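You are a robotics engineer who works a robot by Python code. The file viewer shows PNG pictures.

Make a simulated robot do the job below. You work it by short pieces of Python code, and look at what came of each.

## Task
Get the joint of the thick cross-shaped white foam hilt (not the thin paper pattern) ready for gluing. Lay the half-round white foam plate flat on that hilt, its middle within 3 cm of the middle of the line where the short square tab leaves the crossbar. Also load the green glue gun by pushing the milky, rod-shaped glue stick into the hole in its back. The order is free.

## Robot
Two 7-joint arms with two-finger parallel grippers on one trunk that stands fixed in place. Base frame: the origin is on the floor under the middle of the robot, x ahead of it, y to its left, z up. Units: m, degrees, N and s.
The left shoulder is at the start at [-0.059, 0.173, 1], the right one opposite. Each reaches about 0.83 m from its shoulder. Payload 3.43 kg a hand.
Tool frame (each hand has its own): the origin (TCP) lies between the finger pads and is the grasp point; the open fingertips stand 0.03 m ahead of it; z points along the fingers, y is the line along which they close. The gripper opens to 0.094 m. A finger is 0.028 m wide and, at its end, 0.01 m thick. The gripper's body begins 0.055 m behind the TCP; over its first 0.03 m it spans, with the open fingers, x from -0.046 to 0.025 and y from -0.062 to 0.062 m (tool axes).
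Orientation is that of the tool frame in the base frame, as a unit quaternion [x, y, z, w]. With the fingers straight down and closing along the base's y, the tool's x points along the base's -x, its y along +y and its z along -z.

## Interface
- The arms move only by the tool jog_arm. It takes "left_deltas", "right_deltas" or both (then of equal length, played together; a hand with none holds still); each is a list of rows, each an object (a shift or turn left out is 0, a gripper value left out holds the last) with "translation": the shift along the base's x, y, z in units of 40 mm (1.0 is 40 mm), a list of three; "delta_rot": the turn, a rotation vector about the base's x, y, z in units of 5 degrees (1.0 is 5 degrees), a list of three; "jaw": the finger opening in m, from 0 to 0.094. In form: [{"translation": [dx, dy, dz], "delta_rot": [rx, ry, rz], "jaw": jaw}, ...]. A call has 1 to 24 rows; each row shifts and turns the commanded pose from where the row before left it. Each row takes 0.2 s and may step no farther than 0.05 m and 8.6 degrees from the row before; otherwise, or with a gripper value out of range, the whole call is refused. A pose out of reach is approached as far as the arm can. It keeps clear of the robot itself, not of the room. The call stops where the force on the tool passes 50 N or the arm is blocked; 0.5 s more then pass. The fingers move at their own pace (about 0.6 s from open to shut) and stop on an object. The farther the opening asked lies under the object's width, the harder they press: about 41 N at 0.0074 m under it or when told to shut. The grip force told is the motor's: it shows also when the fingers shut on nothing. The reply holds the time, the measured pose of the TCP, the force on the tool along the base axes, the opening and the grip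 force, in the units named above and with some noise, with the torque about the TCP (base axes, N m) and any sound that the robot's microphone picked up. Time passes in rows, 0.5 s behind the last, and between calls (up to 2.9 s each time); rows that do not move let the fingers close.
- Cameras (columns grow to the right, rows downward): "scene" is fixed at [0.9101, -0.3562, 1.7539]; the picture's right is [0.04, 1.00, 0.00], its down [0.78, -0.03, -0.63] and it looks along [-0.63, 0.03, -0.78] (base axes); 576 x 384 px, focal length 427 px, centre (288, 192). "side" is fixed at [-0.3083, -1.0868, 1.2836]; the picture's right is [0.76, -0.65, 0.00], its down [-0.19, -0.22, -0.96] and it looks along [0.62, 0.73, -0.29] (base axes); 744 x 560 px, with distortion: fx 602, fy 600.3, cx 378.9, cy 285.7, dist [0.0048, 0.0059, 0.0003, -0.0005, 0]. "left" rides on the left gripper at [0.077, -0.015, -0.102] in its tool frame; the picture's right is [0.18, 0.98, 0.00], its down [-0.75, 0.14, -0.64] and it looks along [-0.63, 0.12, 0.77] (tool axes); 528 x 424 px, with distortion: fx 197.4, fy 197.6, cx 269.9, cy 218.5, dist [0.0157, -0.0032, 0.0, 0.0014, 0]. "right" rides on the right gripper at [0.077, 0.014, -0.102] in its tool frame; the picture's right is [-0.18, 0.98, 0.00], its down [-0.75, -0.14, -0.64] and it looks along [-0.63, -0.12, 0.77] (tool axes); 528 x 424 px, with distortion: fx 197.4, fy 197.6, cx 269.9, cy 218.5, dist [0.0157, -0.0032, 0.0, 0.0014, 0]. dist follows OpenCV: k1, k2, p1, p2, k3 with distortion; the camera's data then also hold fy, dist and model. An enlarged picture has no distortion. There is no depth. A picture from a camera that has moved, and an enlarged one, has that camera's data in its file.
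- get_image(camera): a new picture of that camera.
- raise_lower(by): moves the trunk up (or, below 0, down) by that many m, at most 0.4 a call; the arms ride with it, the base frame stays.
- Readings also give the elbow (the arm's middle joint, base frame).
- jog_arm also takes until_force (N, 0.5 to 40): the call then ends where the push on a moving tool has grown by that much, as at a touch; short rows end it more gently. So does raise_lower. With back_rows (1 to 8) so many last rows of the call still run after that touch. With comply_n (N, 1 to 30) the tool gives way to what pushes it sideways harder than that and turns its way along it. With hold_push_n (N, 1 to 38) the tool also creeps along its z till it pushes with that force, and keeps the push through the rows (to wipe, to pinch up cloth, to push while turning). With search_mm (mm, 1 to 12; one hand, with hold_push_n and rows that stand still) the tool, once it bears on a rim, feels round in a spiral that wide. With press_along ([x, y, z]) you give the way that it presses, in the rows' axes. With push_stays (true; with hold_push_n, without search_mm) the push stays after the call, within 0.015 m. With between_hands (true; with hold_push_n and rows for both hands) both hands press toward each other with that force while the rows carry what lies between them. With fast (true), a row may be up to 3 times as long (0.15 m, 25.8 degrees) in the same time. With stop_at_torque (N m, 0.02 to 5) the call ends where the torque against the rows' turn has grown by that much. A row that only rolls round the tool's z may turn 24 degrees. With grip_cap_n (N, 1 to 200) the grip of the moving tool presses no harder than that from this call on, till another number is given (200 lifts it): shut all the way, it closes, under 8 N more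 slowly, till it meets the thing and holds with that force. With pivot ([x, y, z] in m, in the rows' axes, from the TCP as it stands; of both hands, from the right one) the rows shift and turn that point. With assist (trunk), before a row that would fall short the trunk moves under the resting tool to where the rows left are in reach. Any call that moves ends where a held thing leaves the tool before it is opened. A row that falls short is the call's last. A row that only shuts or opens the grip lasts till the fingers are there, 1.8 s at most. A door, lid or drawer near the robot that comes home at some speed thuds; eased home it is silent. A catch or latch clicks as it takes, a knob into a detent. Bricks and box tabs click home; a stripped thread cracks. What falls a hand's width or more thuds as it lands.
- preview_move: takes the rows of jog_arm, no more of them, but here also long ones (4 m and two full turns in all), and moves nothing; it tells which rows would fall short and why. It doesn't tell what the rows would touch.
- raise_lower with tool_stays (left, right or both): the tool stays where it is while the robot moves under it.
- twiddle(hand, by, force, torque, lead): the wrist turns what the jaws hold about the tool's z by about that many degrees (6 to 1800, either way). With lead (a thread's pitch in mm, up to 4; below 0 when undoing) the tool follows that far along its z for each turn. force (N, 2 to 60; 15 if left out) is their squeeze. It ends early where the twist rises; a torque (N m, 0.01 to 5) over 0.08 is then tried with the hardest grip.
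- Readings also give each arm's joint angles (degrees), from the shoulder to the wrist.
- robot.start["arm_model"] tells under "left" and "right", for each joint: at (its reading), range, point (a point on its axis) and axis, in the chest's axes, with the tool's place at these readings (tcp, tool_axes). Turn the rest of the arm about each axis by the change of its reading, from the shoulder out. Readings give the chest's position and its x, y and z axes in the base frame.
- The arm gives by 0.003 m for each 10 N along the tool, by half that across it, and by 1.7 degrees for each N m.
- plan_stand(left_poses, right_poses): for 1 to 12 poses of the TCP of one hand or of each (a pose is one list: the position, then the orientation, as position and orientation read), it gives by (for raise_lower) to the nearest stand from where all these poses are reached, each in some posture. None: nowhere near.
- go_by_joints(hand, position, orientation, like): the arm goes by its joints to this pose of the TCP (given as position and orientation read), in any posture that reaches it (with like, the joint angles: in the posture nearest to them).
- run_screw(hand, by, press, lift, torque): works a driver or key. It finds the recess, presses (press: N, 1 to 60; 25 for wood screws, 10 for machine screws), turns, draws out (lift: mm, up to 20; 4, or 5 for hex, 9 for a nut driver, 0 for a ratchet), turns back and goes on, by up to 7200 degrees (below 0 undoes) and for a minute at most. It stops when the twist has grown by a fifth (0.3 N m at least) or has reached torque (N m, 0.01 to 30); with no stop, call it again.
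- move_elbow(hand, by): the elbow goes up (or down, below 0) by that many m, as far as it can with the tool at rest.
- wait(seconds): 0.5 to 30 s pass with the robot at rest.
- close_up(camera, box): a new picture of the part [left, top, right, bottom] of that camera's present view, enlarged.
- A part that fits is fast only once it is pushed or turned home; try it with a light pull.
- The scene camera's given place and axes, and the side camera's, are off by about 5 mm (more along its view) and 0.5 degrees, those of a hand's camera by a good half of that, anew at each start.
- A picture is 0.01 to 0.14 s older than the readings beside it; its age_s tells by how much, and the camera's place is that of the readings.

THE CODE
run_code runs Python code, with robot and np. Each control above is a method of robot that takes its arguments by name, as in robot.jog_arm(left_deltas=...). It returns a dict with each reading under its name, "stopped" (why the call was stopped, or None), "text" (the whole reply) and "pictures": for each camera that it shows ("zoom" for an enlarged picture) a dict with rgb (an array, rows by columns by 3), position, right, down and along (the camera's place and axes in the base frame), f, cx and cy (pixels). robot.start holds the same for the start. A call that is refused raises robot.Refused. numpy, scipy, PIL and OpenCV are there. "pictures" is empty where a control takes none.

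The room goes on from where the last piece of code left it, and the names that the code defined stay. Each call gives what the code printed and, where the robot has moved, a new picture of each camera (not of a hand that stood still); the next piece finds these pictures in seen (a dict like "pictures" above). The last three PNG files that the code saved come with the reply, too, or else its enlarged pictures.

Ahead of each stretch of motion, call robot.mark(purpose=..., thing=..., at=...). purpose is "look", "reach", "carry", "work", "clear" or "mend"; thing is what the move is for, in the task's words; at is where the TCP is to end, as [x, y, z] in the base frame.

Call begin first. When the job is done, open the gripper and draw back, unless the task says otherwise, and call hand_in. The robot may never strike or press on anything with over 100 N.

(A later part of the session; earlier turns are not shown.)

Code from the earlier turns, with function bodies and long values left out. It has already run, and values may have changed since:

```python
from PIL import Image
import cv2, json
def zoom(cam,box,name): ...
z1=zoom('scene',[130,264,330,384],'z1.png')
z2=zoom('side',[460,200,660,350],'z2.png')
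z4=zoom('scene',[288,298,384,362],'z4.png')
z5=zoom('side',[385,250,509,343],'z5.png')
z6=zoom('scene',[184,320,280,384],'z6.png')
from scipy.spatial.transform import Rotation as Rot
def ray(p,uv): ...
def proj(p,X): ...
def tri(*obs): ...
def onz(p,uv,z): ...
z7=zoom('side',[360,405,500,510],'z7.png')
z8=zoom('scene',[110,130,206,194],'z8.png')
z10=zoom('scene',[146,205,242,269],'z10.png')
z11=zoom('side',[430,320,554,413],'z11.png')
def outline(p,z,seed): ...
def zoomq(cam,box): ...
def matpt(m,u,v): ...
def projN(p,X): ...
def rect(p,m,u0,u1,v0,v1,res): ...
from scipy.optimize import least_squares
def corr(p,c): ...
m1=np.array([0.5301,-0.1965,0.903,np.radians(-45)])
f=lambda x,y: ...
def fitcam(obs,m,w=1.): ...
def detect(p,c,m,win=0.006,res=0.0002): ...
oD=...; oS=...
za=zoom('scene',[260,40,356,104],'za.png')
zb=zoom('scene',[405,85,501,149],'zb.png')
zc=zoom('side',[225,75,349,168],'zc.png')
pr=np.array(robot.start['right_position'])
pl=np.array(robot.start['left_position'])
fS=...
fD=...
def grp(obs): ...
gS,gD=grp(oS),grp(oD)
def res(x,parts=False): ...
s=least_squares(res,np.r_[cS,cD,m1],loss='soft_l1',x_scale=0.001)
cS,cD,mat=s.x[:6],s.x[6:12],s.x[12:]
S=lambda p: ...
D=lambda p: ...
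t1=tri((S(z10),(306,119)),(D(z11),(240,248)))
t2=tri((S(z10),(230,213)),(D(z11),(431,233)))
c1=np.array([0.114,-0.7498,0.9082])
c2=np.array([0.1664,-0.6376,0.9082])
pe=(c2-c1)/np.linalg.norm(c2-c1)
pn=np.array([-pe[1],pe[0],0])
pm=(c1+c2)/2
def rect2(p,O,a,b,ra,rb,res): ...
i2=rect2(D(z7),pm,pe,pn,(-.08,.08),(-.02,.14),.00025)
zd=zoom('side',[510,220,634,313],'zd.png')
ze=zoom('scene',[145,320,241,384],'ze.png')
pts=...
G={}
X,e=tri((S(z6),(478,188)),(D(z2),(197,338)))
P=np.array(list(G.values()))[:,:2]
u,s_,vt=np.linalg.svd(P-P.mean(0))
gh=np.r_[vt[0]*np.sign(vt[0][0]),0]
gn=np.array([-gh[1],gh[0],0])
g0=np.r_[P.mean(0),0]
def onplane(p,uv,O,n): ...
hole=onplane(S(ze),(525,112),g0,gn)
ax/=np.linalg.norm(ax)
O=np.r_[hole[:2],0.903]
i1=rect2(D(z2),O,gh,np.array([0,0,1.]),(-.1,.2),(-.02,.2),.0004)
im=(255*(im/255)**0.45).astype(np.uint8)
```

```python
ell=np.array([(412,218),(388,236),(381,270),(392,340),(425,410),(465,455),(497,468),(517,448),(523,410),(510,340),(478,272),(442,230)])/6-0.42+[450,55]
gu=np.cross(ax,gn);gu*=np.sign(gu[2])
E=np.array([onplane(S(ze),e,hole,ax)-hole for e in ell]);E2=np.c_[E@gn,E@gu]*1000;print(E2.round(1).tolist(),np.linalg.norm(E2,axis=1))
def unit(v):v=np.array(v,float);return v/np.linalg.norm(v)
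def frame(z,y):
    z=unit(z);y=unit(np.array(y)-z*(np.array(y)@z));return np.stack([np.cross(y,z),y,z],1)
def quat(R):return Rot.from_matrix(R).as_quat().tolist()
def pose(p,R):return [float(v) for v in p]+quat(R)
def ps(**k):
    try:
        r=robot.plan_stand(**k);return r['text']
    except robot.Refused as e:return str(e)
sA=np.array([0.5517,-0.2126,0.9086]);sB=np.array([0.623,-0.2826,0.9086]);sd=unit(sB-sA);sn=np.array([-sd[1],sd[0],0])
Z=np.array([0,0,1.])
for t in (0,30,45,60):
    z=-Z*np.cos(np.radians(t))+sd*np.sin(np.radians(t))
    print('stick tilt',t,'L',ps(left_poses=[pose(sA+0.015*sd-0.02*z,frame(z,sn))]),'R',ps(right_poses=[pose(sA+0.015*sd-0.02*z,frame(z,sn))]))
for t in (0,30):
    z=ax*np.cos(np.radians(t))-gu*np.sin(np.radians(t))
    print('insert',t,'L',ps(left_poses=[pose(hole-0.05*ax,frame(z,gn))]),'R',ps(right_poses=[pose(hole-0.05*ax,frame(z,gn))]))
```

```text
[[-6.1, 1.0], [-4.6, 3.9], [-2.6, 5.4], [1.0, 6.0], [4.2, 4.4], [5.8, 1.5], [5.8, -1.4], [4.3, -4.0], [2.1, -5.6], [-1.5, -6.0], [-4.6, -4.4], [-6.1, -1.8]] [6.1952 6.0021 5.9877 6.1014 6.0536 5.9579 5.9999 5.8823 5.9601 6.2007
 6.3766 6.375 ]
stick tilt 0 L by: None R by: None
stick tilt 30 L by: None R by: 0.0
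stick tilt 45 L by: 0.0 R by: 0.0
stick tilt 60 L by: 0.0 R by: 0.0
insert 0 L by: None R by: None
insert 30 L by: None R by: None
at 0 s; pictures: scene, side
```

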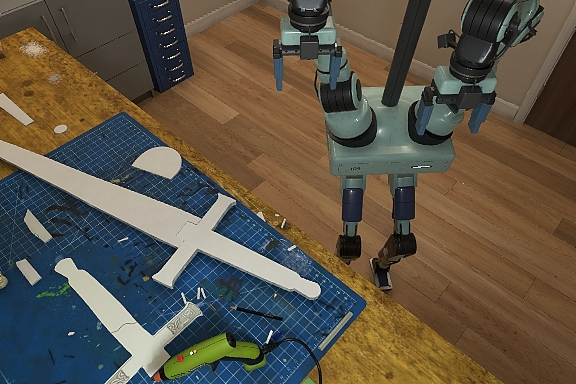

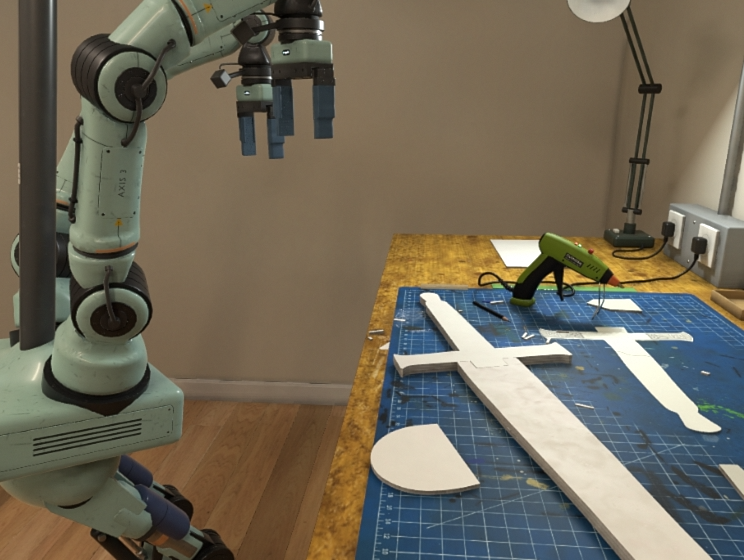

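```python
AM=robot.start['arm_model']
chest=[np.array(robot.start['chest position']),np.array(robot.start['chest axes']).T]
def rv(a,t):
    K=np.array([[0,-a[2],a[1]],[a[2],0,-a[0]],[-a[1],a[0],0]]);return np.eye(3)+np.sin(t)*K+(1-np.cos(t))*K@K
MD={h:dict(at=np.array(AM[h]['at']),rng=np.array(AM[h]['range']),pt=np.array(AM[h]['point']),ax=np.array([unit(a) for a in AM[h]['axis']]),tcp=np.array(AM[h]['tcp']),R=Rot.from_matrix(np.array(AM[h]['tool_axes']).T).as_matrix()) for h in AM}
def fk(h,q,ch=None,full=False):
    ch=ch or chest;m=MD[h];R=ch[1].copy();t=ch[0].copy();P=[];A=[]
    for i in range(7):
        P.append(R@m['pt'][i]+t);A.append(R@m['ax'][i])
        Ri=rv(m['ax'][i],np.radians(q[i]-m['at'][i]));t=t+R@(m['pt'][i]-Ri@m['pt'][i]);R=R@Ri
    o=(R@m['tcp']+t,R@m['R'])
    return o+(np.array(P),np.array(A)) if full else o
def ik(h,p,R,q0=None,ch=None,it=80,margin=2):
    m=MD[h];q=np.array(m['at'] if q0 is None else q0,float);lo=m['rng'][:,0]+margin;hi=m['rng'][:,1]-margin
    for k in range(it):
        x,Rx,P,A=fk(h,q,ch,True);e=np.r_[p-x,0.3*Rot.from_matrix(R@Rx.T).as_rotvec()]
        if np.linalg.norm(e)<1e-4:break
        J=np.vstack([np.cross(A,x-P).T,0.3*A.T])
        for _ in range(2):
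            dq=J.T@np.linalg.solve(J@J.T+2e-4*np.eye(6),e)
            bl=((q<=lo)&(dq<0))|((q>=hi)&(dq>0))
            if not bl.any():break
            J[:,bl]=0
        dq=np.degrees(dq);dq*=min(1,12/np.abs(dq).max());q=np.clip(q+dq,lo,hi)
    return q,np.linalg.norm(e)
for h in AM:
    x,R,P,A=fk(h,robot.start[h+'_joint angles'],full=True);print(h,x,'\n',P)
for h,y in(('right',-0.173),):
  for z in (0.8,0.95,1.05,1.15):
    print(z,[(round(x,2),ps(**{h+'_poses':[pose([x,y,z],frame([1,0,0],[0,1,0]))]})[4:]) for x in np.arange(0.72,0.96,0.02)])
```

```text
left [ 0.2965 -0.0215  1.2099] 
 [[-0.0809  0.1192  0.8525]
 [-0.0593  0.1734  0.9994]
 [-0.0235  0.1735  1.0893]
 [ 0.0822  0.1473  1.2901]
 [ 0.1497  0.1033  1.352 ]
 [ 0.2963 -0.0213  1.4149]
 [ 0.2964 -0.0214  1.3449]]
right [ 0.214  -0.2937  1.2613] 
 [[-0.0808 -0.1192  0.8525]
 [-0.0592 -0.1734  0.9994]
 [-0.064  -0.2024  1.0916]
 [-0.04   -0.2676  1.3092]
 [ 0.0311 -0.2833  1.3801]
 [ 0.2139 -0.2938  1.4663]
 [ 0.214  -0.2938  1.3964]]
0.8 [(np.float64(0.72), '-0.2'), (np.float64(0.74), 'None'), (np.float64(0.76), 'None'), (np.float64(0.78), 'None'), (np.float64(0.8), 'None'), (np.float64(0.82), 'None'), (np.float64(0.84), 'None'), (np.float64(0.86), 'None'), (np.float64(0.88), 'None'), (np.float64(0.9), 'None'), (np.float64(0.92), 'None'), (np.float64(0.94), 'None')]
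0.95 [(np.float64(0.72), '0.0'), (np.float64(0.74), 'None'), (np.float64(0.76), 'None'), (np.float64(0.78), 'None'), (np.float64(0.8), 'None'), (np.float64(0.82), 'None'), (np.float64(0.84), 'None'), (np.float64(0.86), 'None'), (np.float64(0.88), 'None'), (np.float64(0.9), 'None'), (np.float64(0.92), 'None'), (np.float64(0.94), 'None')]
1.05 [(np.float64(0.72), '0.0'), (np.float64(0.74), 'None'), (np.float64(0.76), 'None'), (np.float64(0.78), 'None'), (np.float64(0.8), 'None'), (np.float64(0.82), 'None'), (np.float64(0.84), 'None'), (np.float64(0.86), 'None'), (np.float64(0.88), 'None'), (np.float64(0.9), 'None'), (np.float64(0.92), 'None'), (np.float64(0.94), 'None')]
1.15 [(np.float64(0.72), 'None'), (np.float64(0.74), 'None'), (np.float64(0.76), 'None'), (np.float64(0.78), 'None'), (np.float64(0.8), 'None'), (np.float64(0.82), 'None'), (np.float64(0.84), 'None'), (np.float64(0.86), 'None'), (np.float64(0.88), 'None'), (np.float64(0.9), 'None'), (np.float64(0.92), 'None'), (np.float64(0.94), 'None')]
at 0 s; pictures: scene, side
```

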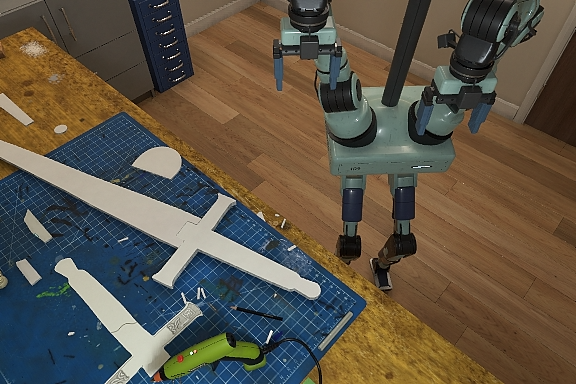

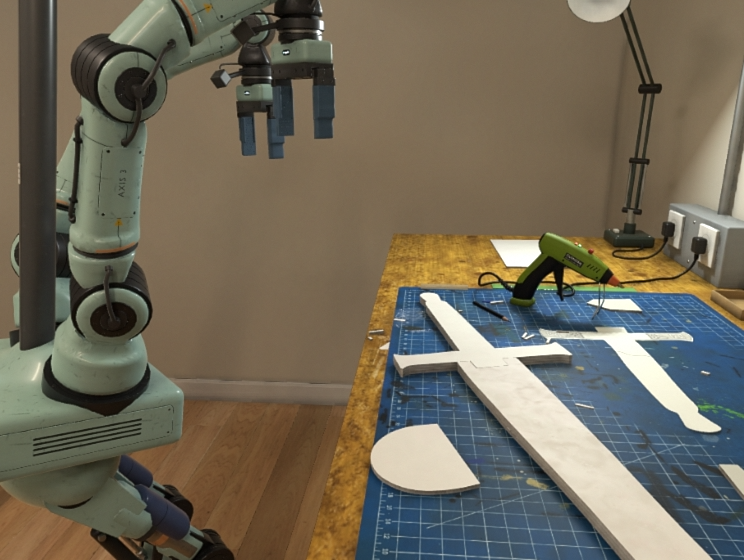

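```python
zf=zoom('side',[464,180,744,390],'zf.png')
zg=zoom('side',[170,0,390,165],'zg.png')
zh=zoom('left',[0,170,140,282],'zh.png')
```

```text
at 0 s; pictures: zf.png, zg.png, zh.png
```

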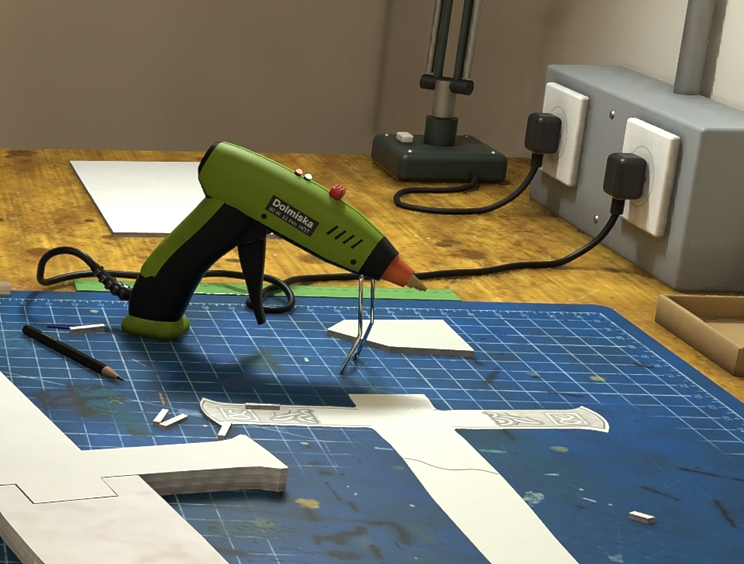

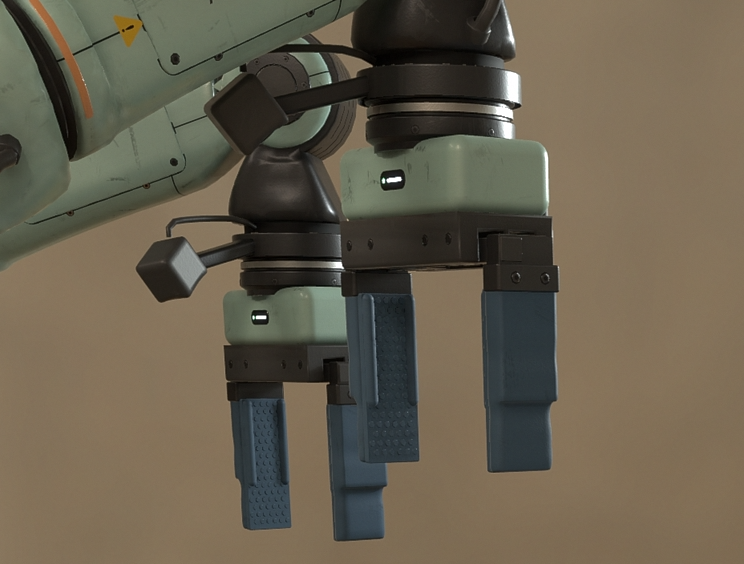

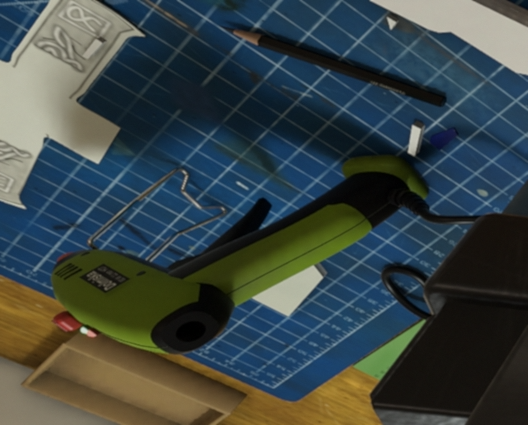

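```python
rad=np.radians
def Rz(d):return rv(Z,rad(d))
MZ=0.9033
# plate grasp
th=rad(18.5);cx_,cy_=36.5,84.6
yP=np.sin(th)*pe+np.cos(th)*pn;oP=np.cos(th)*pe-np.sin(th)*pn
mid=pm+(cx_-cy_*np.tan(th)/2)*pe+cy_/2*pn
pP=mid+0 ;pP=pm+((cx_-cy_*np.tan(th)/2)*pe+cy_/2*pn+13.5*oP)/1000;pP[2]=MZ+0.031
RP=frame(-Z,yP);pc=pm+0.0425*pn-0.001*pe
tgt=(t1[0]+t2[0])/2
print('plate',pP,cy_/np.cos(th),'centre',pc,'target',tgt)
def sols(h,p,R,n=30):
    rng=np.random.default_rng(0);out=[]
    for i in range(n):
        q0=MD[h]['at']+(rng.normal(size=7)*[40,30,40,20,70,60,120] if i else 0)
        q,e=ik(h,p,R,np.clip(q0,*MD[h]['rng'].T))
        if e<1e-3:out.append(np.r_[q,fk(h,q,full=True)[2][3]*100])
    return np.array(out).round(0)
print(sols('right',pP,RP,6),ps(right_poses=[pose(pP,RP)]))
for d in (-30,0,30,60,90):
    p=tgt+Rz(d)@(pP-pc);p[2]=tgt[2]+0.031;print(d,p,sols('right',p,Rz(d)@RP,3),ps(right_poses=[pose(p,Rz(d)@RP)]))
b=np.cos(rad(60))*gh+np.sin(rad(60))*Z;y0=np.sin(rad(60))*gh-np.cos(rad(60))*Z
C=O-0.014*gh+0.062*Z
for dl,be in((0,0),(0,10),(-6,12),(-10,12),(-14,12)):
    z=Rz(dl)@(gn*np.cos(rad(be))-b*np.sin(rad(be)));R=frame(z,Rz(dl)@y0)
    p=C-0.012*z
    print(dl,be,p,R[:,0],np.linalg.norm(p-0.205*z-[-0.0592,-0.1734,0.9994]),ps(right_poses=[pose(p,R)]))
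print(sols('right',p,R,20))
```

```text
plate [ 0.1206 -0.6458  0.9343] 89.21004926488409 centre [ 0.1013 -0.6766  0.9082] target [ 0.3438 -0.5648  0.9177]
[[  33.   20.  -49.   79.   21.   67. -129.    7.  -36.  123.]
 [  35.   20.  -46.   79. -161.  -66.   52.    7.  -36.  123.]
 [ -63.  -50.  -78.   79.  -65.   89.  -78.  -12.  -46.  113.]
 [  74.   15.    8.   79.   -3.   64. -114.    1.  -38.  124.]
 [  28.   22.  -57.   79.   25.   68. -132.    9.  -36.  122.]] by: 0.0
-30 [ 0.376  -0.5477  0.9487] [[ 30.  33.  -8.  49.  -7.  80. -54.  14. -36. 117.]
 [ 14.  38. -47.  49.  20.  81. -66.  17. -33. 117.]
 [ 40.  33.  12.  49. -19.  81. -49.  13. -38. 117.]] by: None
0 [ 0.3632 -0.5339  0.9487] [[ 29.  28.  -8.  58.  -7.  75. -83.  13. -35. 119.]
 [ 65.  40.  67.  58. 126. -88. 118.   8. -43. 114.]
 [ 12.  32. -40.  58.  12.  76. -93.  15. -32. 119.]] by: 0.0
30 [ 0.3451 -0.5284  0.9487] [[  29.   24.  -10.   66.   -7.   72. -114.   11.  -35.  121.]] by: 0.0
60 [ 0.3268 -0.5326  0.9487] [[  28.   21.  -12.   70.   -6.   70. -146.   10.  -34.  122.]] by: 0.0
90 [ 0.3129 -0.5454  0.9487] [[  51.   21.   18.   70.  -19.   72. -170.    8.  -37.  122.]
 [  77.   31.   64.   70.  136.  -80.   24.    4.  -42.  118.]] by: 0.0
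0 0 [ 0.6293 -0.4296  0.965 ] [ 0.1375 -0.4807  0.866 ] 0.5834429892400205 by: 0.0
0 10 [ 0.6298 -0.4306  0.9668] [ 0.3023 -0.4257  0.8529] 0.5987958398118474 by: None
-6 12 [ 0.6295 -0.4296  0.9672] [ 0.2894 -0.4457  0.8471] 0.5849912605204365 by: 0.0
-10 12 [ 0.6293 -0.4288  0.9672] [ 0.2576 -0.4648  0.8471] 0.5743233075281268 by: 0.0
-14 12 [ 0.6292 -0.428   0.9672] [ 0.2245 -0.4817  0.8471] 0.5646186701731175 by: 0.0
[[  56.   58.   69.   64. -162.   -7.  -61.   13.  -43.  105.]
 [  48.   48.   43.   64.   79.   17.   76.   15.  -40.  109.]
 [  41.   45.   28.   64.  -89.  -23. -105.   16.  -39.  111.]
 [-127.  -53. -123.   64. -121.  -10.  -93.   14.  -42.  107.]
 [  58.   71.   91.   64.  -74.   14. -170.   13.  -44.   99.]
 [  20.   43.  -13.   64.  111.   39.   81.   19.  -33.  113.]
 [  25.   42.   -2.   64.  106.   35.   78.   18.  -35.  113.]
 [  45.   47.   37.   64.   85.   19.   75.   15.  -40.  110.]
 [  43.   46.   33.   64.   88.   21.   75.   16.  -39.  111.]
 [  43.   45.   32.   64.   89.   22.   75.   16.  -39.  111.]
 [  58.   71.   91.   64.  -74.   14. -170.   13.  -44.   99.]
 [  58.   64.   79.   64.  139.   -8.  -11.   13.  -44.  102.]
 [  57.   78.  105.   64.  -90.   23. -166.   13.  -43.   96.]
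 [  56.   58.   68.   64. -162.   -7.  -61.   13.  -43.  105.]
 [  58.   71.   92.   64.  -74.   14. -170.   13.  -44.   99.]
 [-123.  -61. -105.   64.  -21.    7.  152.   13.  -43.  103.]
 [-124.  -82.  -69.   64.  -96.   27. -167.   14.  -42.   94.]
 [   5.   49.  -44.   64.  125.   51.   89.   22.  -28.  113.]
 [  56.   58.   69.   64. -162.   -7.  -61.   13.  -43.  105.]
 [  56.   58.   68.   64. -160.   -7.  -63.   13.  -43.  105.]]
at 0 s; pictures: scene, side
```

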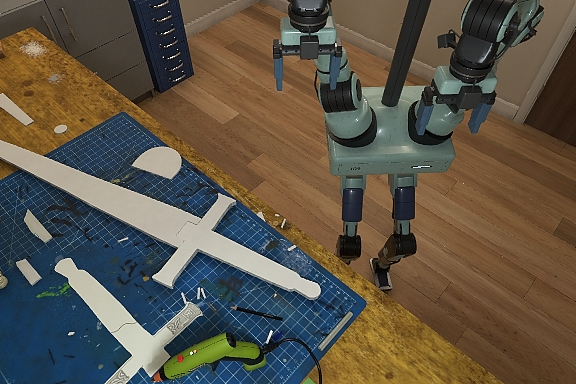

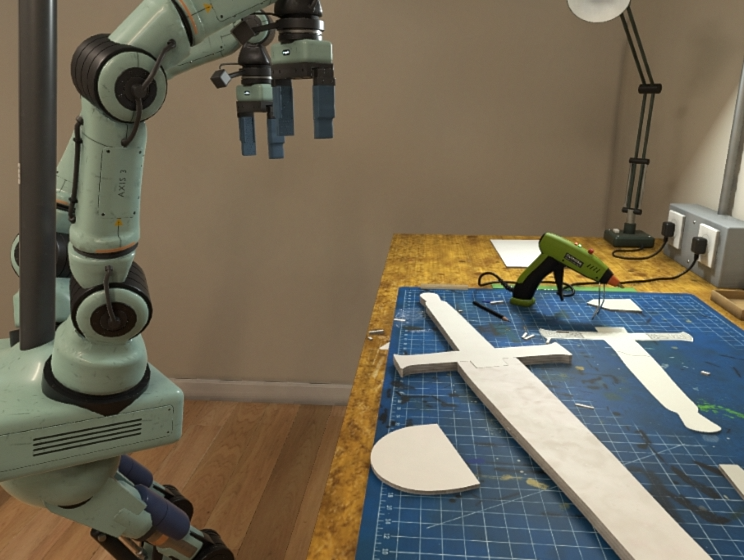

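```python
from scipy.spatial import cKDTree
def boxp(x,y,z,s=0.005):
    g=np.stack(np.meshgrid(*[np.linspace(a,c,max(2,int((c-a)/s)+1)) for a,c in(x,y,z)]),-1).reshape(-1,3)
    m=np.zeros(len(g),bool)
    for i,(a,c) in enumerate((x,y,z)):m|=np.isclose(g[:,i],a)|np.isclose(g[:,i],c)
    return g[m]
def cylp(r,z0,z1):
    a,z=np.meshgrid(np.linspace(0,2*np.pi,40),np.arange(z0,z1,0.005));return np.c_[r*np.cos(a.ravel()),r*np.sin(a.ravel()),z.ravel()]
def handp(h,w):
    cy=0.015 if h=='right' else -0.015
    return np.vstack([boxp((-.025,.025),(-.053,.053),(-.11,-.055)),boxp((-.05,-.02),(-.018,.018),(-.105,-.055)),cylp(.037,-.14,-.11),cylp(.045,-.25,-.14),boxp((.06,.105),(cy-.018,cy+.018),(-.135,-.09)),boxp((-.014,.014),(w/2,w/2+.015),(-.055,.03)),boxp((-.014,.014),(-w/2-.015,-w/2),(-.055,.03))])
HR=handp('right',0.036);HL=handp('left',0.011)
zG=Rz(-9)@(gn*np.cos(rad(11))-b*np.sin(rad(11)));RG=frame(zG,Rz(-9)@y0);pG=C-0.012*zG
W=HR@RG.T+pG;k=W[:,2].argmin();print('lowest',W[k])
shL=np.array([-0.0593,0.1734,0.9994])
def stickgrasp(t,s=0.014):
    z=-Z*np.cos(rad(t))+sd*np.sin(rad(t));R=frame(z,sn)
    corner=sA+s*sd;corner[2]=MZ+0.0005
    return corner-R@[0.014,0,0.03],R
for t in(35,40,45,50):
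    p,R=stickgrasp(t);Wl=HL@R.T+p;cam=p+R@[0.085,-0.015,-0.112]
    print(t,p,'wrist',np.linalg.norm(p-0.205*R[:,2]-shL),'cam',cam,ps(left_poses=[pose(p,R)]),sols('left',p,R,1))
tree=cKDTree(W)
Fs=np.stack([sd,sn,Z],1)
for t in (40,45):
  p,R=stickgrasp(t)
  for roll in(0,20,30,40,50,60,75,90):
    Fg=rv(ax,rad(roll))@np.stack([ax,gn,gu],1);T=Fg@Fs.T
    RL=T@R;pL=hole+0.07*ax+T@(p-sB)
    d=tree.query(HL@RL.T+pL)[0].min();w=pL-0.205*RL[:,2]-shL
    print(t,roll,RL[:,2],'gap',round(d,3),'wrist',round(np.linalg.norm(w),3),unit(w))
```

```text
lowest [ 0.5658 -0.4329  0.9246]
35 [ 0.5576 -0.2184  0.9364] wrist 0.6251592021243064 cam [ 0.4516 -0.1353  0.9794] by: None [[-34.  78.   5.  13. -18.  59. -13.  22.   1. 105.]]
40 [ 0.5556 -0.2164  0.9358] wrist 0.6070576745827863 cam [ 0.4472 -0.1311  0.9669] by: None [[-32.  66.   5.  40. -20.  40.  -9.  22.   5. 111.]]
45 [ 0.5536 -0.2145  0.9349] wrist 0.5899388771755386 cam [ 0.4437 -0.1276  0.954 ] by: 0.0 [[-31.  61.   5.  51. -22.  29.  -6.  22.   7. 113.]]
50 [ 0.5517 -0.2126  0.9338] wrist 0.5740266139822923 cam [ 0.441  -0.1249  0.9407] by: 0.0 [[-30.  58.   6.  59. -26.  19.  -4.  22.   8. 114.]]
40 0 [ 0.0708 -0.2469 -0.9665] gap 0.049 wrist 0.923 [ 0.7439 -0.5985  0.2973]
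40 20 [ 0.328  -0.1936 -0.9246] gap 0.043 wrist 0.883 [ 0.7076 -0.6401  0.2993]
40 30 [ 0.451  -0.1834 -0.8735] gap 0.04 wrist 0.86 [ 0.6919 -0.6599  0.2929]
40 40 [ 0.5651 -0.1845 -0.8041] gap 0.038 wrist 0.836 [ 0.6788 -0.6783  0.2813]
40 50 [ 0.6669 -0.1971 -0.7186] gap 0.037 wrist 0.812 [ 0.6688 -0.6948  0.2644]
40 60 [ 0.7533 -0.2207 -0.6196] gap 0.025 wrist 0.788 [ 0.6627 -0.7086  0.2422]
40 75 [ 0.8484 -0.275  -0.4523] gap 0.003 wrist 0.755 [ 0.6617 -0.7227  0.1996]
40 90 [ 0.8966 -0.3487 -0.2728] gap 0.001 wrist 0.727 [ 0.6714 -0.7262  0.1479]
45 0 [ 0.0937 -0.3269 -0.9404] gap 0.049 wrist 0.906 [ 0.7518 -0.5885  0.2973]
45 20 [ 0.3311 -0.2778 -0.9018] gap 0.043 wrist 0.868 [ 0.7183 -0.6279  0.2995]
45 30 [ 0.4446 -0.2683 -0.8546] gap 0.04 wrist 0.847 [ 0.7041 -0.6466  0.2936]
45 40 [ 0.5499 -0.2694 -0.7906] gap 0.038 wrist 0.824 [ 0.6923 -0.6639  0.2828]
45 50 [ 0.6439 -0.281  -0.7116] gap 0.037 wrist 0.801 [ 0.6836 -0.6792  0.267 ]
45 60 [ 0.7237 -0.3027 -0.6202] gap 0.026 wrist 0.779 [ 0.6785 -0.6921  0.2463]
45 75 [ 0.8115 -0.3529 -0.4658] gap 0.006 wrist 0.748 [ 0.6786 -0.7049  0.2066]
45 90 [ 0.856  -0.4209 -0.3001] gap 0.005 wrist 0.721 [ 0.6884 -0.7078  0.1585]
at 0 s; pictures: scene, side
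```

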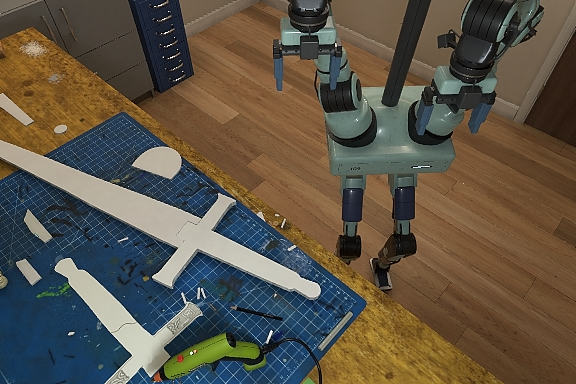

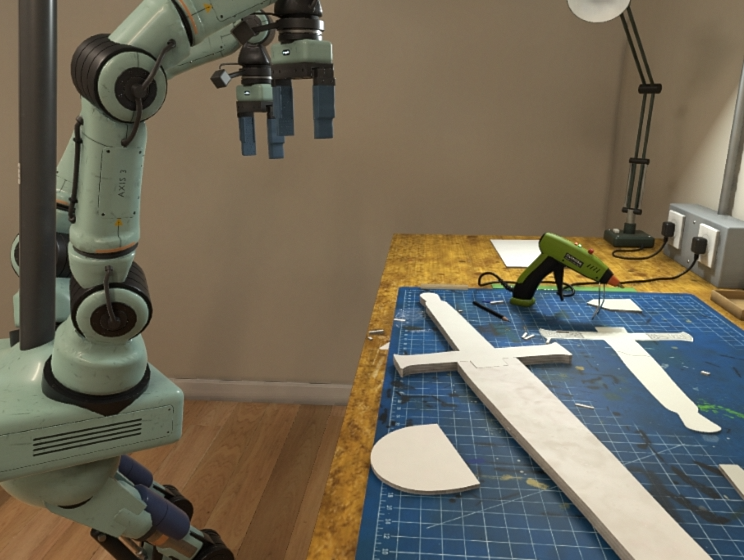

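```python
st=dict(robot.start)
def cur(h):return np.array(st[h+'_position']),Rot.from_quat(st[h+'_orientation']).as_matrix()
def ease(n,a=0.25):
    t=(np.arange(n)+.5)/n;v=np.minimum(1,np.minimum(t,1-t)/a) if a>0 else np.ones(n);return np.r_[0,np.cumsum(v)/v.sum()]
def bez(P,s):
    P=np.array(P,float)
    while len(P)>1:P=P[:-1]*(1-s)+P[1:]*s
    return P[0]
def path(p0,R0,p1,R1,n,via=(),a=0.25):
    w=Rot.from_matrix(R1@R0.T).as_rotvec();ss=np.linspace(0,1,200);B=np.array([bez([p0,*via,p1],s) for s in ss]);L=np.r_[0,np.cumsum(np.linalg.norm(np.diff(B,axis=0),axis=1))]+ss*1e-9
    return [(bez([p0,*via,p1],np.interp(s*L[-1],L,ss)),Rot.from_rotvec(w*s).as_matrix()@R0) for s in ease(n,a)]
def rows(PP,jaw=None):
    o=[]
    for (p0,R0),(p1,R1) in zip(PP[:-1],PP[1:]):
        r={'translation':((p1-p0)/0.04).tolist(),'delta_rot':(np.degrees(Rot.from_matrix(R1@R0.T).as_rotvec())/5).tolist()}
        if jaw is not None:r['jaw']=jaw
        o.append(r)
    return o
def to(h,p,R=None,n=8,via=(),jaw=None,a=0.25):
    p0,R0=cur(h);return rows(path(p0,R0,np.array(p,float),R0 if R is None else R,n,via,a),jaw)
def show(r,hs=('left','right')):
    print('t',r['time'],'stopped',r['stopped'],'chest',r['chest position'],{k:v for k,v in r.items() if 'sound' in k or 'hear' in k})
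    for h in hs:print(h,*[f"{k}={r[h+'_'+k]}" for k in('position','orientation','force','wrist_torque','opening','finger_force','joint angles')])
def jog(**k):
    r=robot.jog_arm(**k);st.update(r);print(r['text']);return r
def mark(p,t,at):robot.mark(purpose=p,thing=t,at=[float(v) for v in at])
def mx(R):return round(max(np.linalg.norm(r['translation']) for r in R)*0.04,3),round(max(np.linalg.norm(r['delta_rot']) for r in R)*5,1)
RP=frame(-Z,-yP)
r1=to('right',pP+[0,0,0.018],RP,21,via=[pP+[0,0.02,0.2]]);print(mx(r1))
print(robot.preview_move(right_deltas=r1)['text'])
```

```text
(np.float64(0.032), np.float64(8.5))
every row is in reach
at 0 s; pictures: scene, side
```

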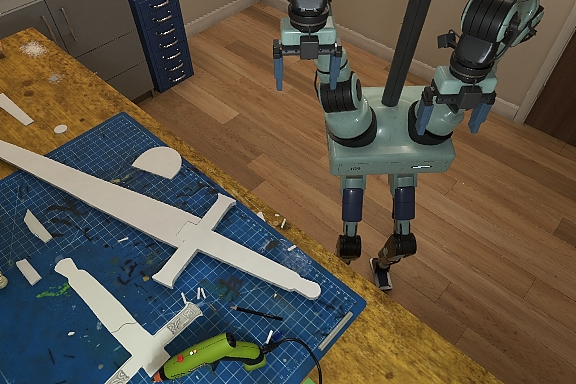

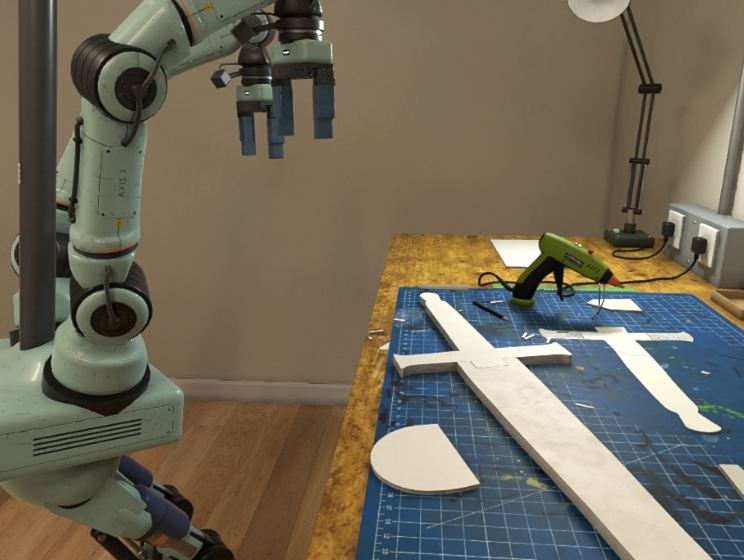

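```python
mark('reach','half-round white foam plate',pP)
r=jog(right_deltas=r1)
y1=zoom('scene',[120,130,216,194],'y1.png')
y2=zoom('side',[362,385,492,483],'y2.png')
```

```text
time: 4.9
left_position: [0.2961, -0.0221, 1.2106]
left_orientation: [-0.001, 1.0, -0.001, 0.0]
left_force: [-1.0, 0.4, 0.1]
left_wrist_torque: [0.0, 0.02, -0.02]
left_opening: 0.094
left_finger_force: 0.1
left_joint angles: [-55.3, 23.9, -9.8, 56.2, -16.7, 108.0, 40.5]
left_elbow: [0.0822, 0.1466, 1.2893]
right_position: [0.1194, -0.6446, 0.9526]
right_orientation: [0.919, 0.394, -0.001, -0.002]
right_force: [1.1, -0.9, -0.2]
right_wrist_torque: [0.01, -0.04, -0.02]
right_opening: 0.0942
right_finger_force: 0.1
right_joint angles: [45.8, 15.6, -29.2, 77.2, 10.4, 67.8, 57.5]
right_elbow: [0.0446, -0.3659, 1.2397]
right joints allow a turn about the tool's z of: [120.0, -240.0]
trunk travel left (down, up): [-0.277, 0.059]
chest position: [-0.0889, -0.0, 1.0038]
chest axes: [[0.9893, 0.0, -0.1458], [0.0, 1.0, 0.0001], [0.1458, 0.0, 0.9893]]
at 5 s; pictures: scene, right, side, y1.png, y2.png
```

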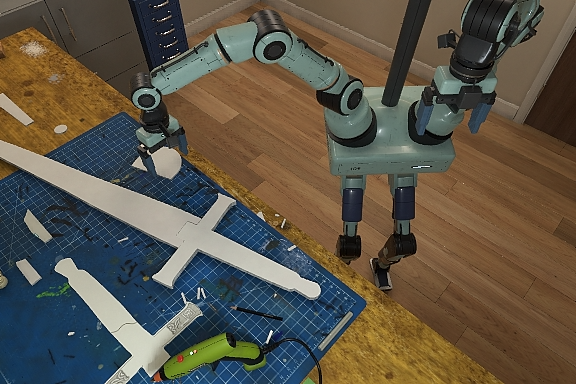

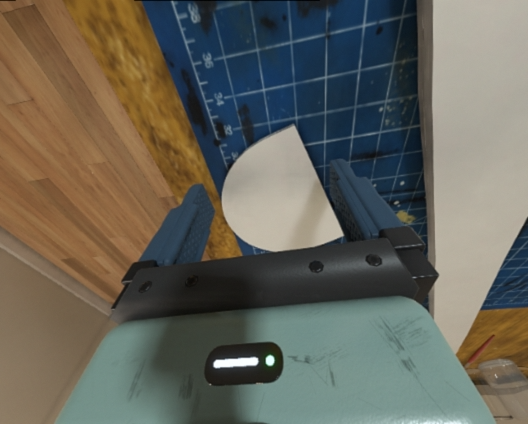

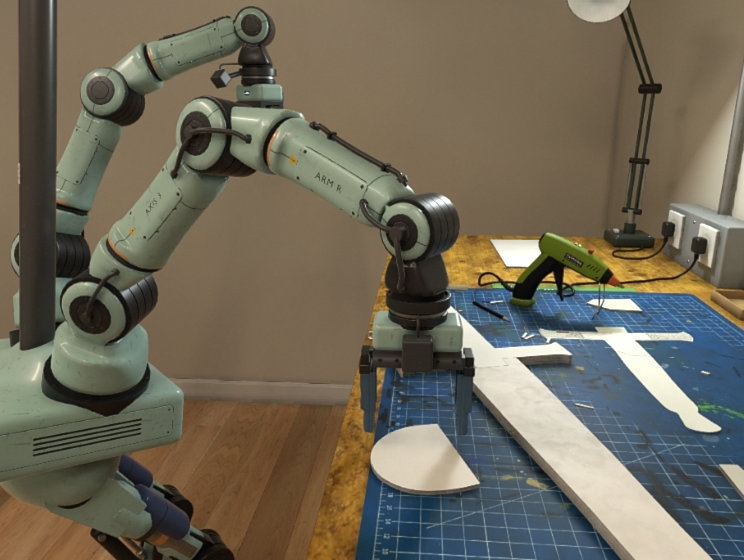

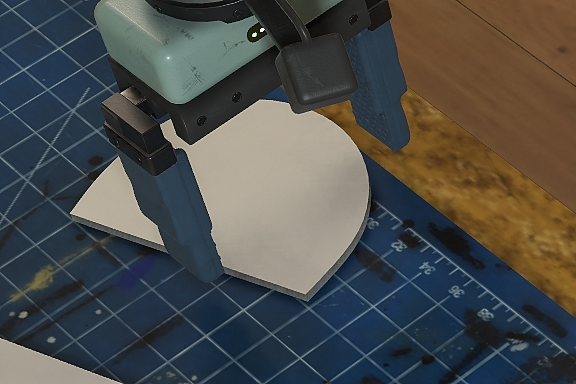

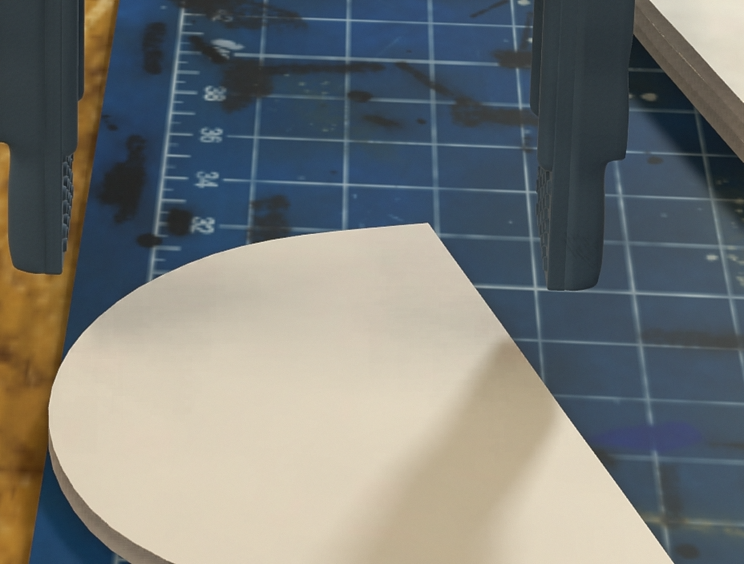

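```python
def read(n=4):
    rs=[robot.get_image(camera='scene') for _ in range(n)]
    st.update(rs[-1])
    for k in rs[0]:
        if k.endswith(('position','force','torque')) : st[k]=np.mean([r[k] for r in rs],0)
    return rs[-1]
r=read();print(list(r.keys()))
p,R=cur('right');print(p,R)
for s_ in(-1,1):
    print(s_,'side',projN(D(y2),p+R@[-.014,s_*.047,.03]),'scene',projN(S(y1),p+R@[.014,s_*.047,.03]),projN(S(y1),p+R@[-.014,s_*.047,.03]))
```

```text
['stopped', 'text', 'taken', 'pictures']
[ 0.1194 -0.6446  0.9526] [[ 0.6895  0.7243 -0.0034]
 [ 0.7243 -0.6895  0.0029]
 [-0.0003 -0.0045 -1.    ]]
-1 side [ 51.7153 278.0189] scene [398.768  150.9315] [358.9455 121.6066]
1 side [529.6826 294.7914] scene [231.2623 269.0292] [191.6398 237.3297]
at 5 s; pictures: none, as the robot has not moved
```

```python
def camM(p):
    M=np.stack([p['right'],p['down'],p['along']],1);u,s,vt=np.linalg.svd(M);return u@vt
HC={}
for h in('left','right'):
    p=robot.start['pictures'][h];x=np.array(robot.start[h+'_position']);R=Rot.from_quat(robot.start[h+'_orientation']).as_matrix()
    HC[h]=(R.T@(p['position']-x),R.T@camM(p));print(HC[h][0])
def live(h,n=4):
    P=[];Q=[]
    for _ in range(n):
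        p=robot.get_image(camera=h)['pictures'][h];R=camM(p)@HC[h][1].T;P.append(p['position']-R@HC[h][0]);Q.append(R)
    return np.mean(P,0),Rot.from_matrix(Q).mean().as_matrix(),np.std(P,0)
p,R,sdv=live('right');print(p,R,sdv,pP)
for s_ in(-1,1):
    print(s_,'side',projN(D(y2),p+R@[-.014,s_*.0477,.03]),'scene',projN(S(y1),p+R@[.014,s_*.0477,.03]),projN(S(y1),p+R@[-.014,s_*.0477,.03]))
y3=zoom('right',[170,110,370,270],'y3.png')
Image.fromarray(np.hstack([cv2.resize((255*(y1['rgb'][a:a+90,c:c+90]/255.)**0.6).astype(np.uint8),None,fx=6,fy=6,interpolation=cv2.INTER_CUBIC) for a,c in((210,150),(80,335))])).save('r.png')
```

```text
[ 0.076  -0.0153 -0.0999]
[ 0.0766  0.0153 -0.1016]
[ 0.1205 -0.6434  0.9511] [[ 0.6888  0.7249 -0.0027]
 [ 0.7249 -0.6888  0.0001]
 [-0.0018 -0.002  -1.    ]] [0. 0. 0.] [ 0.1206 -0.6458  0.9343]
-1 side [ 49.0629 281.0383] scene [402.8408 154.3547] [362.9492 124.9815]
1 side [532.7739 296.7738] scene [233.0384 274.0617] [193.3305 242.2774]
at 5 s; pictures: y3.png, r.png
```

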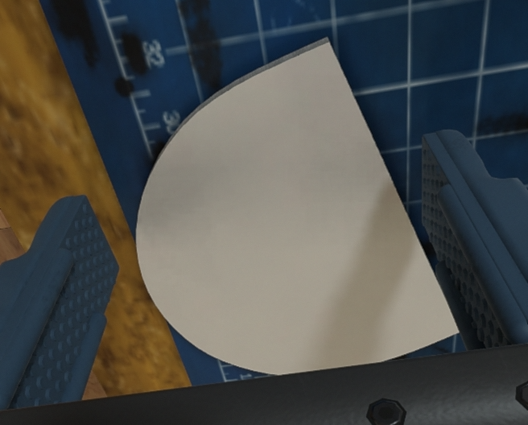

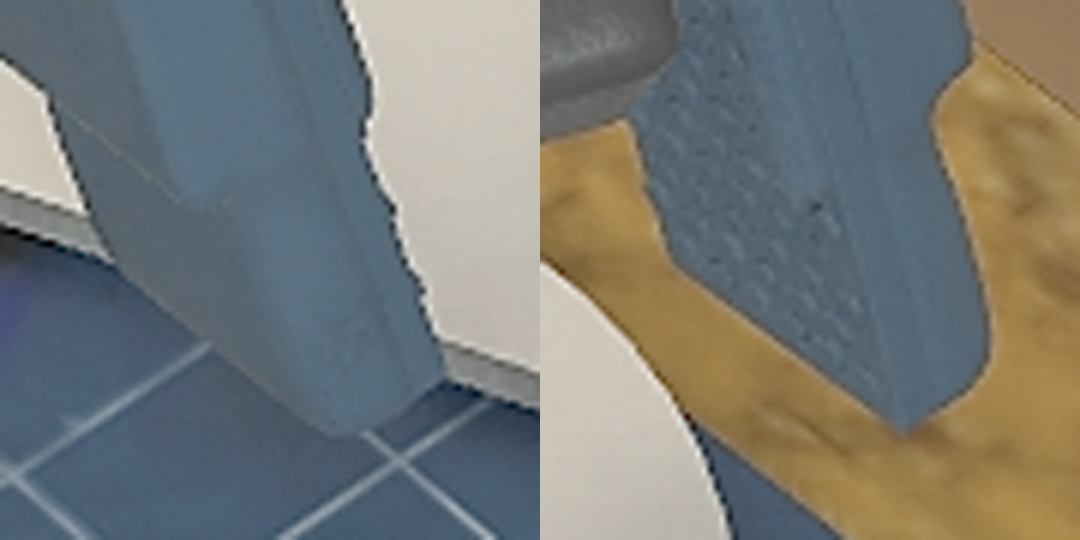

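```python
def fitpos(p,R,obs):
    f=lambda d:np.concatenate([projN(c,p+d+R@np.array(X))-uv for c,uv,X in obs])
    s=least_squares(f,np.zeros(3),x_scale=0.001);return s.x,s.fun.round(1)
p,R=cur('right');w=.0478
offR,e=fitpos(p,R,[(D(y2),(62,273),[-.0135,-w,.03]),(D(y2),(548,290),[-.0135,w,.03]),(S(y1),(224,273),[.0135,w,.03]),(S(y1),(395.6,151.7),[.0135,-w,.03]),(S(y1),(356.5,124),[-.0135,-w,.03])])
print(offR,e,R.T@offR,'seen-target in tool',R.T@(p+offR-pP))
# hand-camera cross-check
for uv in((330,42),(458,332)):print(onz(y3,uv,0.9082))
print(c2,c1)
for X in([.0135,-w,.03],[-.0135,-w,.03],[.0135,w,.03],[-.0135,w,.03]):print(projN(y3,p+R@X))
```

```text
[ 0.0023 -0.0016  0.0006] [ 0.  -0.  -0.2 -0.   0.2 -0.3 -0.6  0.6  0.1 -0.1] [ 0.0005  0.0028 -0.0006] seen-target in tool [ 0.0004  0.001  -0.0189]
[ 0.1633 -0.6344  0.9082]
[ 0.1118 -0.743   0.9082]
[ 0.1664 -0.6376  0.9082] [ 0.114  -0.7498  0.9082]
[ 87.4014 197.0957]
[121.5351 270.9005]
[432.3319 137.002 ]
[430.7433 222.8275]
at 5 s; pictures: none, as the robot has not moved
```

```python
d=pP-(p+offR);d[2]=-0.0192
r=jog(right_deltas=to('right',p+d,n=5,via=[p+d*[1,1,0.3]]),until_force=4)
y1=zoom('scene',[120,130,216,194],'y1.png')
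y2=zoom('side',[362,385,492,483],'y2.png')
y3=zoom('right',[170,110,370,270],'y3.png')
```

```text
time: 6.3
left_position: [0.2961, -0.0221, 1.2106]
left_orientation: [-0.001, 1.0, -0.001, 0.0]
left_force: [-0.4, -0.3, 0.0]
left_wrist_torque: [0.02, -0.01, 0.0]
left_opening: 0.094
left_finger_force: 0.1
left_joint angles: [-55.3, 23.9, -9.8, 56.2, -16.8, 108.0, 40.5]
left_elbow: [0.0822, 0.1466, 1.2893]
right_position: [0.1198, -0.646, 0.9326]
right_orientation: [0.919, 0.394, -0.001, -0.002]
right_force: [-0.7, 0.4, 0.3]
right_wrist_torque: [-0.01, -0.02, 0.03]
right_opening: 0.0942
right_finger_force: 0.0
right_joint angles: [46.2, 16.7, -29.0, 79.1, 11.2, 64.9, 56.7]
right_elbow: [0.051, -0.3718, 1.2336]
right joints allow a turn about the tool's z of: [140.0, -240.0]
trunk travel left (down, up): [-0.277, 0.059]
chest position: [-0.0889, -0.0, 1.0038]
chest axes: [[0.9893, 0.0, -0.1458], [0.0, 1.0, 0.0], [0.1458, 0.0, 0.9893]]
at 6 s; pictures: scene, right, side, y1.png, y2.png, y3.png
```

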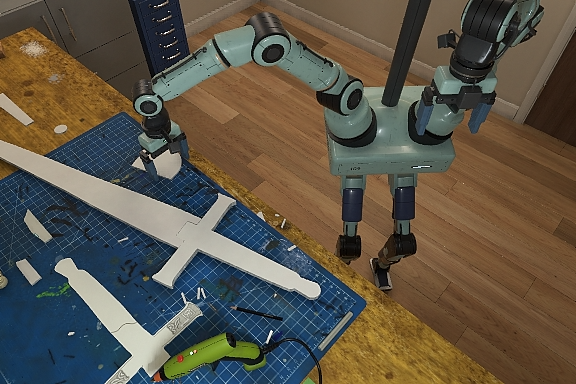

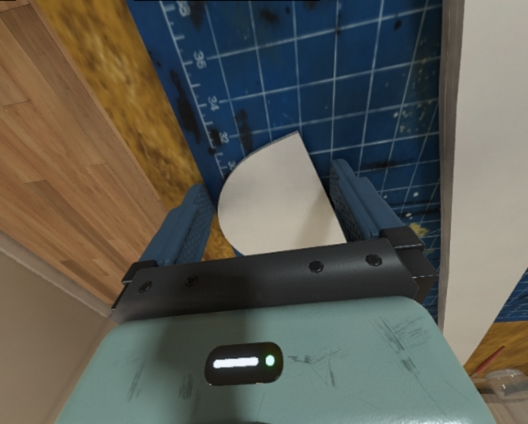

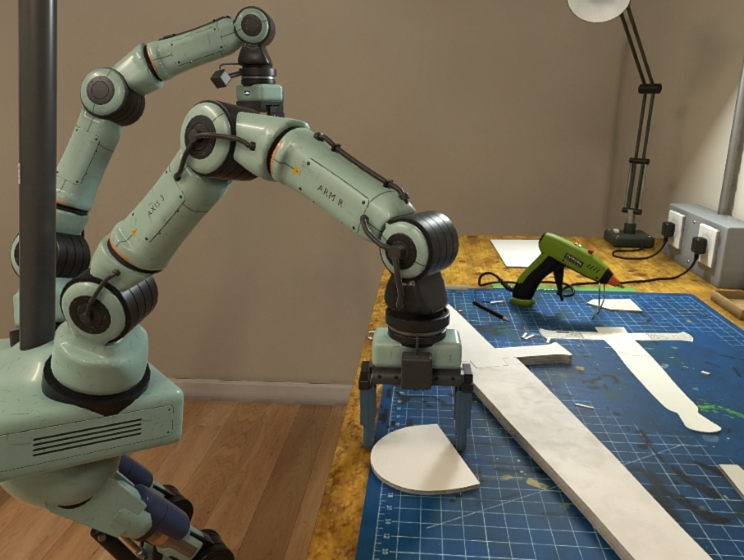

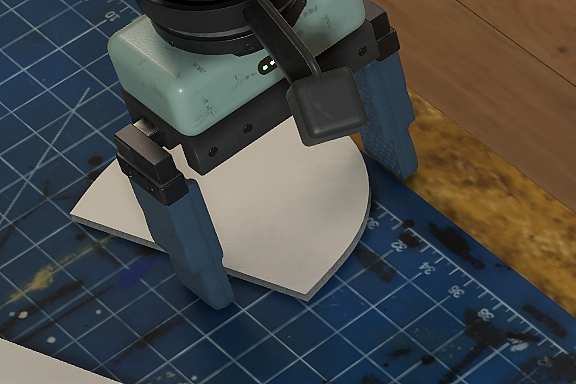

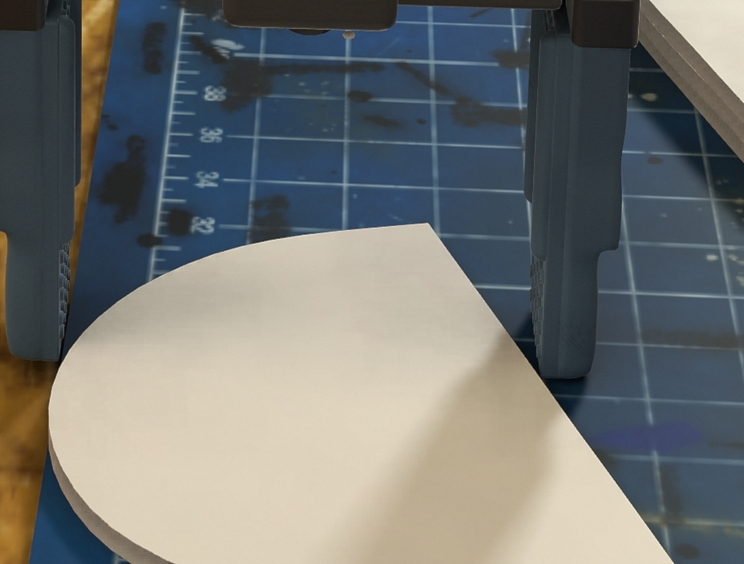

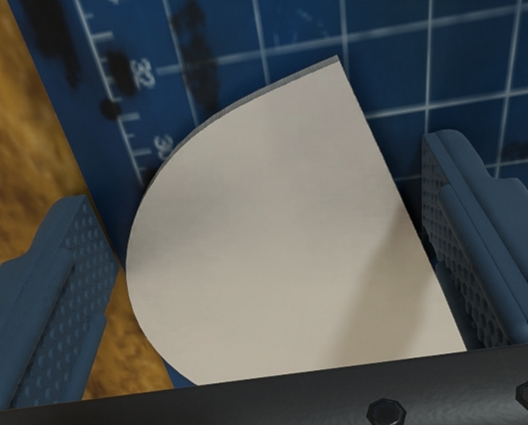

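```python
def jog(**k):
    r=robot.jog_arm(**k);st.update(r)
    hs=[h for h in('left','right') if h+'_deltas' in k or SHOW==2]
    print('\n'.join(l for l in r['text'].split('\n') if not l.startswith(('left','right','chest axes','trunk')) or l.startswith(tuple(hs))));return r
SHOW=1
r=jog(right_deltas=[{'jaw':0.0}],grip_cap_n=6)
y2=zoom('side',[362,385,492,483],'y2.png')
y3=zoom('right',[170,110,370,270],'y3.png')
```

```text
time: 7.0
right_position: [0.12, -0.646, 0.9325]
right_orientation: [0.919, 0.394, 0.0, -0.001]
right_force: [1.2, -0.1, 0.2]
right_mean force: [0.35, -0.1, 1.33]
right_wrist_torque: [0.0, -0.02, -0.01]
right_opening: 0.0892
right_finger_force: 5.0
right_joint angles: [46.1, 16.6, -29.0, 79.3, 11.2, 64.7, 56.7]
right_elbow: [0.0461, -0.3711, 1.234]
right joints allow a turn about the tool's z of: [140.0, -240.0]
chest position: [-0.0889, -0.0, 1.0038]
at 7 s; pictures: scene, right, side, y2.png, y3.png
```

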